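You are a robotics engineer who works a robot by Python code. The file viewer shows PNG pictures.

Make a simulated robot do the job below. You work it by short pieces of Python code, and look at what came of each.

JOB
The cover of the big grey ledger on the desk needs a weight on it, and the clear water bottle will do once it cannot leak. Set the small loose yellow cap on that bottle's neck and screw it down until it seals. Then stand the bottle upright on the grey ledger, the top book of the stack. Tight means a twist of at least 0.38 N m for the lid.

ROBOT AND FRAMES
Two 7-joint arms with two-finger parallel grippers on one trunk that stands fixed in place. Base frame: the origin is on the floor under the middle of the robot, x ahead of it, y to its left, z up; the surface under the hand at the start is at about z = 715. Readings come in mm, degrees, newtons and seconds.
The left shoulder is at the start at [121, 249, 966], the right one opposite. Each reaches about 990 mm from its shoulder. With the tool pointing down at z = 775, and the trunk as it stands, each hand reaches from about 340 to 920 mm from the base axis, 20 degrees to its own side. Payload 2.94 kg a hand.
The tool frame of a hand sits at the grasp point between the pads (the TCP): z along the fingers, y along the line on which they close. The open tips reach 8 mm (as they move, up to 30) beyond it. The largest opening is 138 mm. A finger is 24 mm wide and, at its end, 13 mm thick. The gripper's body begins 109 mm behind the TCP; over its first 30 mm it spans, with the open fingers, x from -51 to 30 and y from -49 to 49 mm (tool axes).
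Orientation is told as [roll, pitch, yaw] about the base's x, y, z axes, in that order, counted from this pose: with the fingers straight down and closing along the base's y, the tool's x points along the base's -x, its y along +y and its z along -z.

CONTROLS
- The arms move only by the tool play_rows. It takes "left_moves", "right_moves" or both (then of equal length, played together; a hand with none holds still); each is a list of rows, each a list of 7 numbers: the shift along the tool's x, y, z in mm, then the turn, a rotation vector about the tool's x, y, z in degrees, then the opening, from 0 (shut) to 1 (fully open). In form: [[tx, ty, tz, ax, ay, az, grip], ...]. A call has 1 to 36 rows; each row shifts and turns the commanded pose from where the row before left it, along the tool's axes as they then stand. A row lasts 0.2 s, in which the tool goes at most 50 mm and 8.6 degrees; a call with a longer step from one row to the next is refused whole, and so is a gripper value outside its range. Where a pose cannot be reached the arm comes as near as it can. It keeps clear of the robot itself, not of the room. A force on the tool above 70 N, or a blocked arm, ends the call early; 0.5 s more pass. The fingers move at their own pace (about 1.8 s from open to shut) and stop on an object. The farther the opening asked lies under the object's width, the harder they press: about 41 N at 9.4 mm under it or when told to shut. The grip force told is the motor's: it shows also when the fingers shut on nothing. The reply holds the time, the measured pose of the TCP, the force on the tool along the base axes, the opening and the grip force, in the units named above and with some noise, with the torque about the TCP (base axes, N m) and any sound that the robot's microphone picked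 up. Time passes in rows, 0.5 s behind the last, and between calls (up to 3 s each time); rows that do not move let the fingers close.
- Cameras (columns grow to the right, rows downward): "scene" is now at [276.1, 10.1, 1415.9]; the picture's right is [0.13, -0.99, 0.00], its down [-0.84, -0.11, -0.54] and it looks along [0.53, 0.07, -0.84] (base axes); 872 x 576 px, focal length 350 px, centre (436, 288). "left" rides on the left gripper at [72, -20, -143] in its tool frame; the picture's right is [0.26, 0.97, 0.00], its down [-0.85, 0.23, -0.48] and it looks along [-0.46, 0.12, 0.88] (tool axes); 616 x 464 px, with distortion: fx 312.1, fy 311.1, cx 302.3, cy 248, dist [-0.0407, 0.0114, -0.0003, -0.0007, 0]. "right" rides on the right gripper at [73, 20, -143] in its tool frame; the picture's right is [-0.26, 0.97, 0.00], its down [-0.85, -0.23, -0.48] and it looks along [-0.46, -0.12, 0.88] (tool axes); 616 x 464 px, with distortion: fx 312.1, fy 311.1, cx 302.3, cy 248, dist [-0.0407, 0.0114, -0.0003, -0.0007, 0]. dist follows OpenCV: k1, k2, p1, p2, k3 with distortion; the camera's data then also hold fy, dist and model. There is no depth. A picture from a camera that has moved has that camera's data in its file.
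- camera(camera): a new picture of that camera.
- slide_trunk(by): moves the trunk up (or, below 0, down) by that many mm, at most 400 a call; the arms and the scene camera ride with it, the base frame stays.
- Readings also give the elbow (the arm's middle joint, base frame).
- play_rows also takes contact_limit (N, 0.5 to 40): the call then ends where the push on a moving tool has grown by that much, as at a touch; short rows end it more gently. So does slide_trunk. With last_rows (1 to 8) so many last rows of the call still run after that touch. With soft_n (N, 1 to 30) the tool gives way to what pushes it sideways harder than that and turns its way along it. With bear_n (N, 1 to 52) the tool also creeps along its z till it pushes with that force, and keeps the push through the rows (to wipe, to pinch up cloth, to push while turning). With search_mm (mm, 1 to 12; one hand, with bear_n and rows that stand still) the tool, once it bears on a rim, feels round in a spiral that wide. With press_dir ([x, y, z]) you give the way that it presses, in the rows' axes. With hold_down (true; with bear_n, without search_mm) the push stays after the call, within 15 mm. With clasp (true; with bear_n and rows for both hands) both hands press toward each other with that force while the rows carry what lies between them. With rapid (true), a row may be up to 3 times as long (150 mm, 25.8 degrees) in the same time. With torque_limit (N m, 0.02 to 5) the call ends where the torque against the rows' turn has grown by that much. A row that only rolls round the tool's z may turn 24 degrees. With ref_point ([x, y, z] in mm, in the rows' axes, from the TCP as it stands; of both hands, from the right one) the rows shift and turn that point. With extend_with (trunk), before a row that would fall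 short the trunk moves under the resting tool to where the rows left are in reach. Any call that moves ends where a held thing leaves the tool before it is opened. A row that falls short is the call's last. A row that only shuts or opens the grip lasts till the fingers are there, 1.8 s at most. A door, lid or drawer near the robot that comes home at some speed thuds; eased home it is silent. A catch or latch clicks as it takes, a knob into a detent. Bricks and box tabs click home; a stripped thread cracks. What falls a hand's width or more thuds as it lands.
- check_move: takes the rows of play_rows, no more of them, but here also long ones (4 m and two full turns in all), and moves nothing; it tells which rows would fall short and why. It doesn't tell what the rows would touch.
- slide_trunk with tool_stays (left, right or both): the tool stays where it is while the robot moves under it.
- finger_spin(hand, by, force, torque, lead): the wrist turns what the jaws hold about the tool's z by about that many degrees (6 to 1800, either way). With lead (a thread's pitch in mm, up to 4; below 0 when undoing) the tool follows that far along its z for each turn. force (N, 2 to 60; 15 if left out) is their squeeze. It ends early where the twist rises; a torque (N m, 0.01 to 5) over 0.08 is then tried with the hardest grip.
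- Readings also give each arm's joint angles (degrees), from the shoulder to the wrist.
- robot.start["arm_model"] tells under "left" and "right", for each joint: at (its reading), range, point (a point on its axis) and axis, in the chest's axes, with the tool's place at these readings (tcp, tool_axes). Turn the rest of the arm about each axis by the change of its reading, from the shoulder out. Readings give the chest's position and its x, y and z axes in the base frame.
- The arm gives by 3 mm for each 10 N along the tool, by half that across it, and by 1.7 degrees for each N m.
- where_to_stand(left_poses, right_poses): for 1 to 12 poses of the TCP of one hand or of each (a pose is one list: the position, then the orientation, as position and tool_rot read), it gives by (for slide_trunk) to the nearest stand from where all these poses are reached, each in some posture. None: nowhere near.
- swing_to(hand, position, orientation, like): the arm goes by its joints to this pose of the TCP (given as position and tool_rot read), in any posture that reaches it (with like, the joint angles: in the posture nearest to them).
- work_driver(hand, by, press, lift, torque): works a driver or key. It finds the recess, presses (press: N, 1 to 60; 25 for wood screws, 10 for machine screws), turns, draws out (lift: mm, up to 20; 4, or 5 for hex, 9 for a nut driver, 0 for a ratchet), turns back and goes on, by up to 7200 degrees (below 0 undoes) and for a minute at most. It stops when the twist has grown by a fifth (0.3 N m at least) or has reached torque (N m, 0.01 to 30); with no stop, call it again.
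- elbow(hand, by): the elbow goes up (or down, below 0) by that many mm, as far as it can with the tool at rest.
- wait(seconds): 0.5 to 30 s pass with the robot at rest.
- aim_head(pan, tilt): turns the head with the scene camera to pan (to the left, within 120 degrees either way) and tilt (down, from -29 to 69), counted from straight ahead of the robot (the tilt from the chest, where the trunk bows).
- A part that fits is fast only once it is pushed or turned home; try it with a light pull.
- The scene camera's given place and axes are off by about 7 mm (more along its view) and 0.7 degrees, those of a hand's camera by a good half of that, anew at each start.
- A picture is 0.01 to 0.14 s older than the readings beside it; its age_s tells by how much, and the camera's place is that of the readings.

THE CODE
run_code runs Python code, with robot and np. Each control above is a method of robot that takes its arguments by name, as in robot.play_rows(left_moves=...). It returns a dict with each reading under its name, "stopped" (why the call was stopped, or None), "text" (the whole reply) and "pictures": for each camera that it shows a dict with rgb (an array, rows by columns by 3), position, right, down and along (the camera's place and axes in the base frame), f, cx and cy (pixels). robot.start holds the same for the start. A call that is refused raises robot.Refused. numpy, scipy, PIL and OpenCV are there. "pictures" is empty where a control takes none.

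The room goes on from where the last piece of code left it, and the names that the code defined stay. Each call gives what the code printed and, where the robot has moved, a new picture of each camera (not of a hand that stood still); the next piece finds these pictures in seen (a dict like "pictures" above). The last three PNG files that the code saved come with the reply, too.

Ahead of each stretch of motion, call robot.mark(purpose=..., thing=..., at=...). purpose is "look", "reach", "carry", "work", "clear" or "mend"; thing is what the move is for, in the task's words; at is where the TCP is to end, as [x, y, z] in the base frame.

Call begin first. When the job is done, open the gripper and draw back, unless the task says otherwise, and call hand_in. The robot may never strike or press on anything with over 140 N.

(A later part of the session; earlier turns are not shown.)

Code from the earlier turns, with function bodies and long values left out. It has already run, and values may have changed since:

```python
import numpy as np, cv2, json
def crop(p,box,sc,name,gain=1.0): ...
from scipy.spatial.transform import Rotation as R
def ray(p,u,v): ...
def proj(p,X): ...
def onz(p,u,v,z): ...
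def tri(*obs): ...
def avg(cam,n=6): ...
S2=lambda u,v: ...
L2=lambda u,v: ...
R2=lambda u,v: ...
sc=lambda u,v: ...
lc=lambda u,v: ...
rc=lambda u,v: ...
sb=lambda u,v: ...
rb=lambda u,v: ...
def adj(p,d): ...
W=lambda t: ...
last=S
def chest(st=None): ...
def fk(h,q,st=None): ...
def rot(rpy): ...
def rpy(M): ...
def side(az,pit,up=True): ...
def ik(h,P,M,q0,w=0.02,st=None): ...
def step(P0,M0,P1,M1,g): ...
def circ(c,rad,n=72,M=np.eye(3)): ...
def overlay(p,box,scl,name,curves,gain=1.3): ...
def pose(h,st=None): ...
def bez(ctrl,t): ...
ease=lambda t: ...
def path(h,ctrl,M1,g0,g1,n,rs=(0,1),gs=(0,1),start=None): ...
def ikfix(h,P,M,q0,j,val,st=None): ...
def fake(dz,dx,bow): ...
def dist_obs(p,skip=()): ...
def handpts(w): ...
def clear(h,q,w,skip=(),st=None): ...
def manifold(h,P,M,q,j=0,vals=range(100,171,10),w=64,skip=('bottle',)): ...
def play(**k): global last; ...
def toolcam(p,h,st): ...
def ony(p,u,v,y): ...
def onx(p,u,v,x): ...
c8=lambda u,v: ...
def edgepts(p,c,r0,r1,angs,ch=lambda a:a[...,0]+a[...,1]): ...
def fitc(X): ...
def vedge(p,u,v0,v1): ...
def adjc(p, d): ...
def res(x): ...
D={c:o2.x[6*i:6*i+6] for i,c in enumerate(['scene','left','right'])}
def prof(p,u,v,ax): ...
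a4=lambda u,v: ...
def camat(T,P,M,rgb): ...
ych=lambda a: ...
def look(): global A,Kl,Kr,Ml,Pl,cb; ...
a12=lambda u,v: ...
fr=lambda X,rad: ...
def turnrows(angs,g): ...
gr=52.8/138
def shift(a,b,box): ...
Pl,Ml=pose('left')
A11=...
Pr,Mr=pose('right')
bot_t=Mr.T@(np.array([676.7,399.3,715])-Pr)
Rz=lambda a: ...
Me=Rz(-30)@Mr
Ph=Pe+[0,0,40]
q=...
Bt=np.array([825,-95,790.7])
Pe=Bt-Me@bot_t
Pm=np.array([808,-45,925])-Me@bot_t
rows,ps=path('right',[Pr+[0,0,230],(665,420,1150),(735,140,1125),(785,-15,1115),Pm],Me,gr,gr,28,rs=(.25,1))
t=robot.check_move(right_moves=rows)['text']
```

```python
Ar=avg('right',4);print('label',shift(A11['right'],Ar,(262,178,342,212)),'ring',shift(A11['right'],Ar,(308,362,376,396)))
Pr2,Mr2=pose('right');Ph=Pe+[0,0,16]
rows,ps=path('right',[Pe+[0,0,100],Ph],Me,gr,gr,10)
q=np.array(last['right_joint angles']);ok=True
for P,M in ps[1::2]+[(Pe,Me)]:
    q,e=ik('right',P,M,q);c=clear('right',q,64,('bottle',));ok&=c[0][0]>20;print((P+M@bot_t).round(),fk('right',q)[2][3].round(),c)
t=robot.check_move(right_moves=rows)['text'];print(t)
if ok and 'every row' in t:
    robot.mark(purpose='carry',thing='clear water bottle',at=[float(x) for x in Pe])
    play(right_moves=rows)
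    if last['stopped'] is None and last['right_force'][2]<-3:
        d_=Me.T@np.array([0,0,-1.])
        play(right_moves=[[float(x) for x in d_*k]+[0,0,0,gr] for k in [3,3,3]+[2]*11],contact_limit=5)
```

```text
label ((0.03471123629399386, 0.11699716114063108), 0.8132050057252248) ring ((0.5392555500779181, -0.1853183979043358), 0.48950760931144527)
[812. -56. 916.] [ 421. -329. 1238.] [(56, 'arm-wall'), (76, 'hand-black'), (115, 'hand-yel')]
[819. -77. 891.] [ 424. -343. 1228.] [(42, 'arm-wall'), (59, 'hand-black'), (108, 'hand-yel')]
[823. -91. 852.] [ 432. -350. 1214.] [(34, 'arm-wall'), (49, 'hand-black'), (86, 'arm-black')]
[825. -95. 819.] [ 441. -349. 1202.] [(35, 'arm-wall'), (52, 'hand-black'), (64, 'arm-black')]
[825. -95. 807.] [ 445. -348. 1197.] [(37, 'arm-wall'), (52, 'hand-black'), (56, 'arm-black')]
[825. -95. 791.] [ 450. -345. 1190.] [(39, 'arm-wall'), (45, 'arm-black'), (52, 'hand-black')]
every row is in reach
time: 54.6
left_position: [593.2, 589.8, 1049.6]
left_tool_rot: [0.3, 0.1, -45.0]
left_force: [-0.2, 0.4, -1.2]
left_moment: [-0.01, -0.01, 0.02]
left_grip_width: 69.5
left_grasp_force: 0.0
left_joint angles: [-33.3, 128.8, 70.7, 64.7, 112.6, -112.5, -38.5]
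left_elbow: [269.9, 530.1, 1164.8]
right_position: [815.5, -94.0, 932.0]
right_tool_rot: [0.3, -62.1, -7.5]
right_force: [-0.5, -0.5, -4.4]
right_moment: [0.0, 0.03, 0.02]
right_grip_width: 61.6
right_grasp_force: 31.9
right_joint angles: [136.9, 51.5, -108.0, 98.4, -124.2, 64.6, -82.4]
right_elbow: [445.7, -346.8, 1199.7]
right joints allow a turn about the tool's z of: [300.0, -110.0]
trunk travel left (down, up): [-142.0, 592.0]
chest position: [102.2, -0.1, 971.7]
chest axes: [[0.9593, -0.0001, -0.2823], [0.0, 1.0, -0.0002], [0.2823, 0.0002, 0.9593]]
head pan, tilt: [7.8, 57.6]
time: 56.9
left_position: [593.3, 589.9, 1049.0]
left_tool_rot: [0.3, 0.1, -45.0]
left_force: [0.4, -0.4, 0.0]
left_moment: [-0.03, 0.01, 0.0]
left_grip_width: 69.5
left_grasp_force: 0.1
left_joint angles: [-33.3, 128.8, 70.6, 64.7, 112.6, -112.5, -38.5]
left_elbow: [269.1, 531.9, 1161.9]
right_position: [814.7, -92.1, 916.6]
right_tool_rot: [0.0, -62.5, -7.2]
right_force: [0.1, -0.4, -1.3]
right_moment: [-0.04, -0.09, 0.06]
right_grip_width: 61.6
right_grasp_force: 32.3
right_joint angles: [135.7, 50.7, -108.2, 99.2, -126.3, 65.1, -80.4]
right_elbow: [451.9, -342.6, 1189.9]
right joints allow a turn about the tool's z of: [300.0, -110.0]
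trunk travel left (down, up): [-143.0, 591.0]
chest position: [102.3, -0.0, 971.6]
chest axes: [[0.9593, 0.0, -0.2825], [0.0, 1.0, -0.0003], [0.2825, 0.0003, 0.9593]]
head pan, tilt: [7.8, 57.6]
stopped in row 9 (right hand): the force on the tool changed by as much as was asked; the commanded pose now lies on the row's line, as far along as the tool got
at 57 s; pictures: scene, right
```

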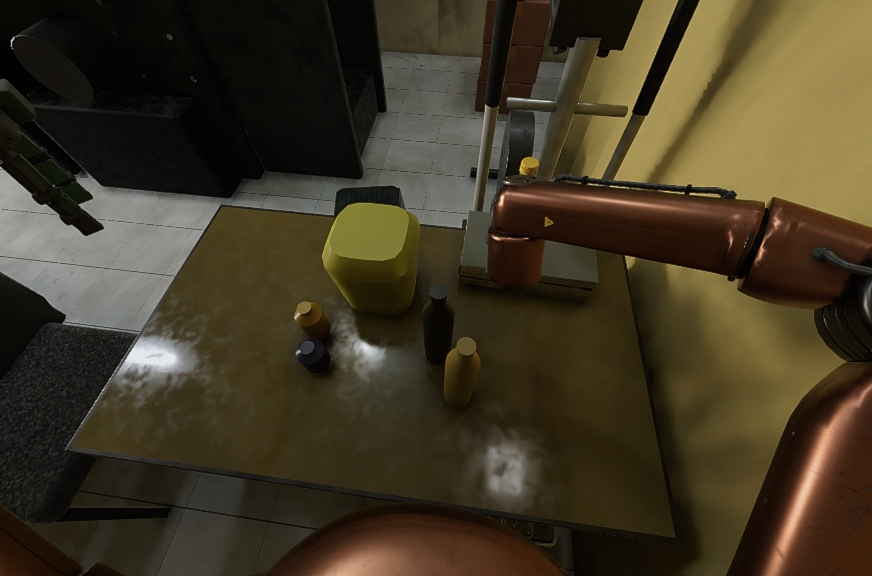

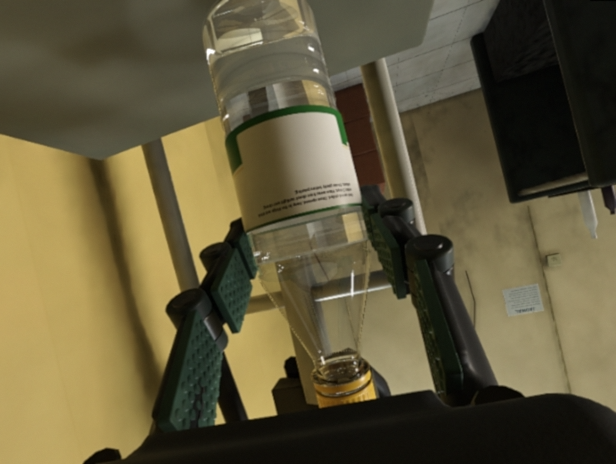

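```python
Pr,Mr=pose('right');bk=np.r_[-Mr[:2,2]/np.linalg.norm(Mr[:2,2]),0];Pz=Pr+115*bk+[0,10,115]
rows,ps=path('right',[Pr+55*bk+[0,0,45],Pz],Rz(-4)@Mr,96/138,110/138,10,rs=(.4,1))
q=np.array(last['right_joint angles']);ok=True
for P,M in ps[1::2]:
    q,e=ik('right',P,M,q);c=clear('right',q,100,('bottle',));ok&=c[0][0]>20;print(P.round(),fk('right',q)[2][3].round(),c)
t=robot.check_move(right_moves=rows)['text'];print(t)
if ok and 'every row' in t:
    robot.mark(purpose='clear',thing='clear water bottle',at=[float(x) for x in Pz])
    play(right_moves=[[float(x) for x in d_*.4]+[0,0,0,60/138],[0,0,0,0,0,0,68/138],[0,0,0,0,0,0,96/138]]+rows)
    A={c:avg(c,4) for c in ['scene','right']}
    crop(A['scene'],(220,120,660,450),3,'a.png',1.4)
    crop({'rgb':A['right']['rgb'][::-1,::-1]},(0,0,616,464),2,'b.png',1.4)
```

```text
[803. -90. 927.] [ 444. -346. 1198.] [(39, 'arm-wall'), (43, 'hand-black'), (46, 'arm-black')]
[773. -85. 954.] [ 429. -351. 1216.] [(27, 'hand-black'), (33, 'arm-wall'), (53, 'arm-black')]
[738. -78. 990.] [ 410. -351. 1238.] [(25, 'hand-black'), (33, 'arm-wall'), (35, 'hand-yel')]
[ 711.  -71. 1020.] [ 396. -345. 1256.] [(30, 'hand-black'), (39, 'arm-wall'), (54, 'hand-yel')]
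[ 701.  -68. 1032.] [ 391. -341. 1262.] [(40, 'hand-black'), (43, 'arm-wall'), (55, 'hand-yel')]
every row is in reach
time: 61.1
left_position: [593.2, 589.8, 1049.3]
left_tool_rot: [0.3, 0.1, -45.0]
left_force: [-0.1, -0.4, 0.0]
left_moment: [0.0, 0.02, -0.03]
left_grip_width: 69.5
left_grasp_force: 0.0
left_joint angles: [-33.3, 128.8, 70.6, 64.7, 112.6, -112.5, -38.5]
left_elbow: [268.1, 530.2, 1163.0]
right_position: [700.6, -70.3, 1032.1]
right_tool_rot: [0.1, -62.5, -11.1]
right_force: [-0.3, 0.0, 0.3]
right_moment: [-0.04, 0.01, 0.01]
right_grip_width: 110.0
right_grasp_force: 0.2
right_joint angles: [150.3, 53.6, -102.5, 108.8, -111.2, 79.8, -81.0]
right_elbow: [391.4, -343.8, 1259.3]
right joints allow a turn about the tool's z of: [280.0, -90.0]
trunk travel left (down, up): [-143.0, 591.0]
chest position: [102.2, -0.0, 971.6]
chest axes: [[0.9593, -0.0001, -0.2825], [0.0, 1.0, -0.0003], [0.2825, 0.0003, 0.9593]]
head pan, tilt: [7.8, 57.6]
at 61 s; pictures: scene, right, a.png, b.png
```

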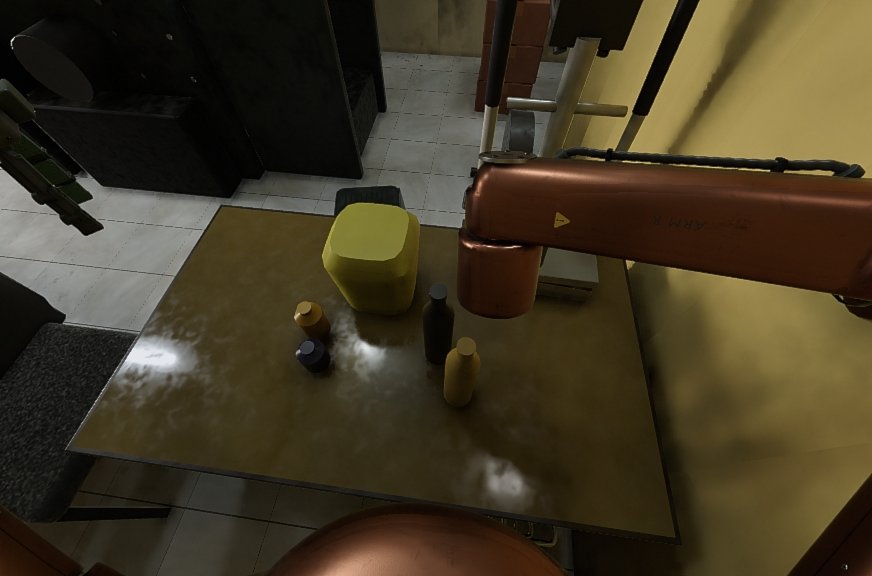

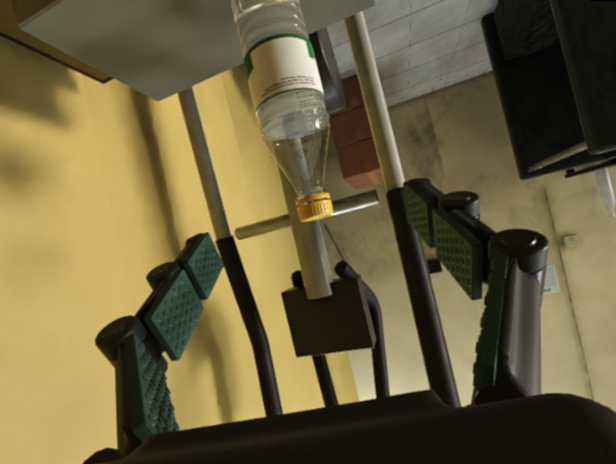

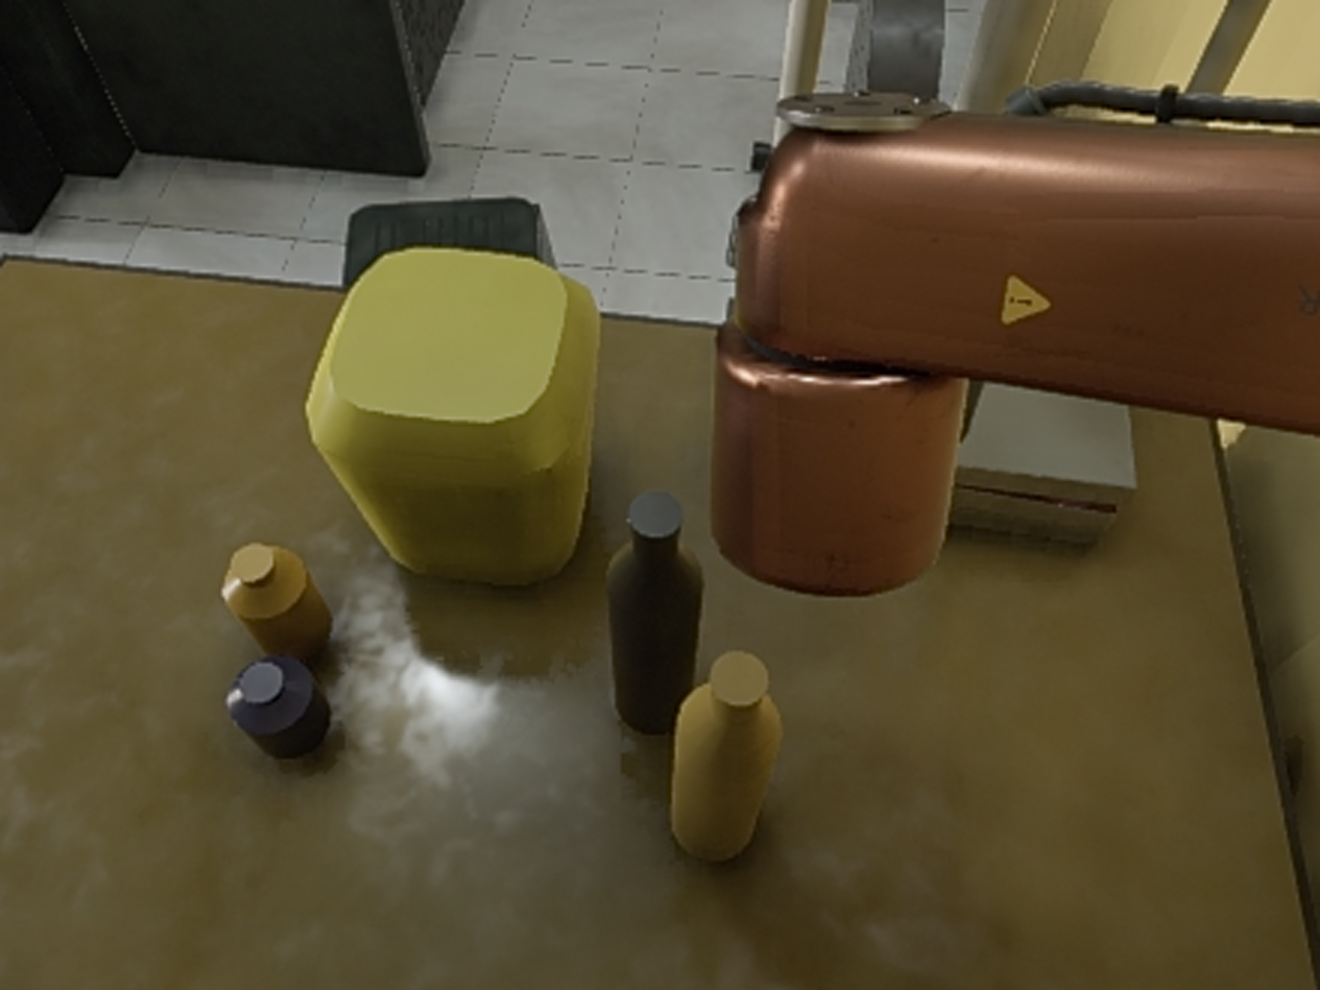

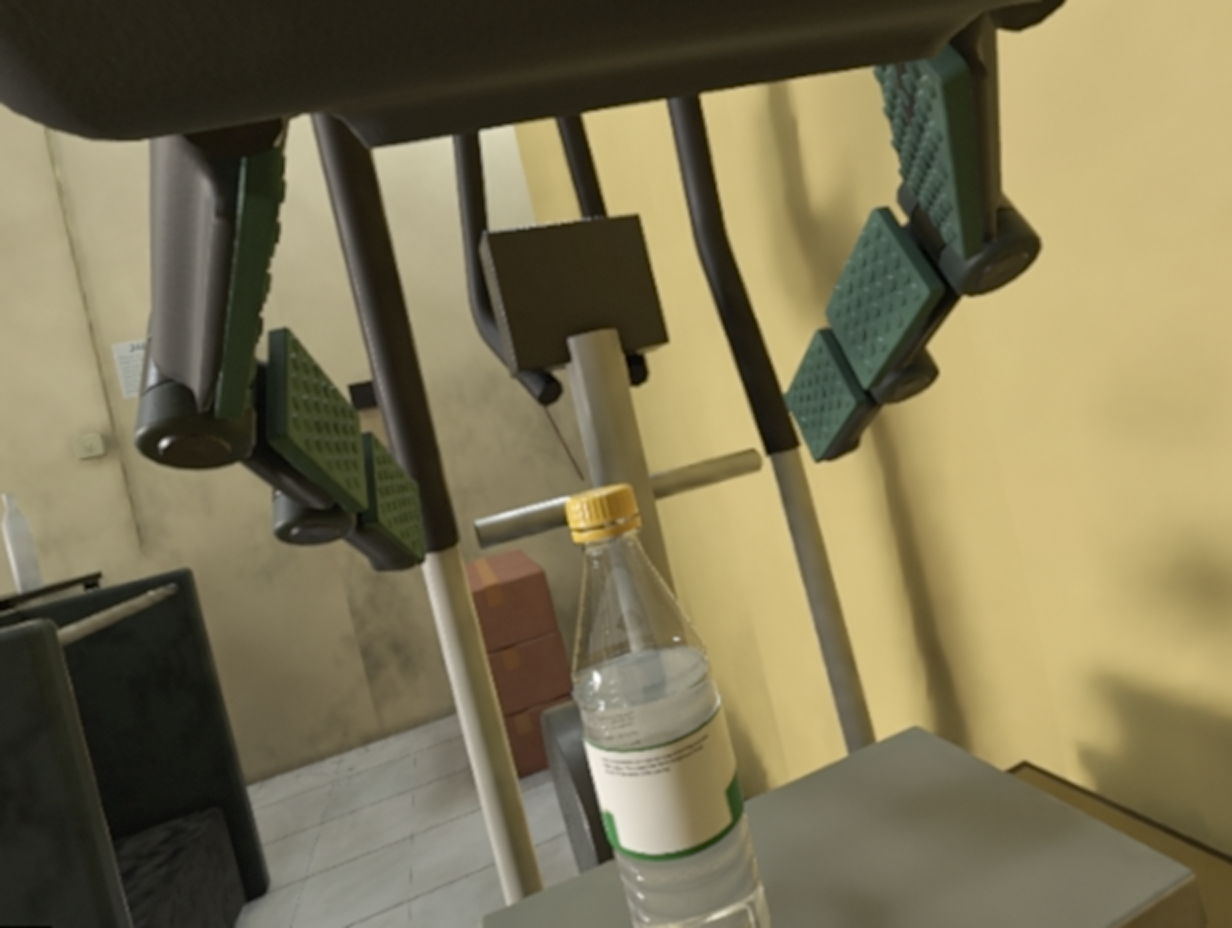

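```python
Kr=adjc(A['right'],D['right']);b=Pr+Mr@bot_t;print(b)
cs=[circ([b[0],b[1],792+h],rr) for h,rr in [(62,31.5),(112,32),(199,16),(215,15.5)]]
cn=np.array([[740.5,9.9,792],[731.4,-286.6,792],[899.4,-293.2,792],[908.5,3.3,792],[740.5,9.9,792]])
cs.append(np.vstack([np.linspace(cn[i],cn[i+1],60) for i in range(4)]))
overlay(Kr,(0,0,420,240),3,'a.png',cs,1.4)
```

```text
[825.25 -93.56 792.65]
at 61 s; pictures: a.png
```

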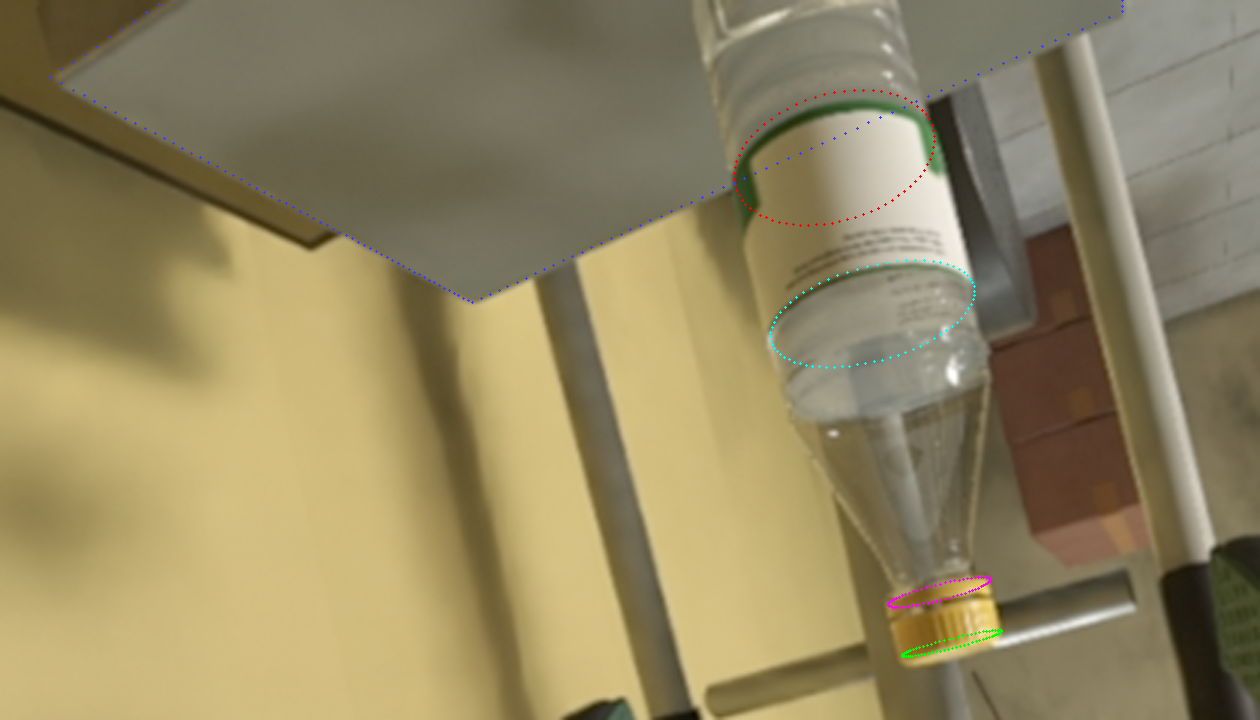

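Request:
hand_in()

```text
Handed in.
```

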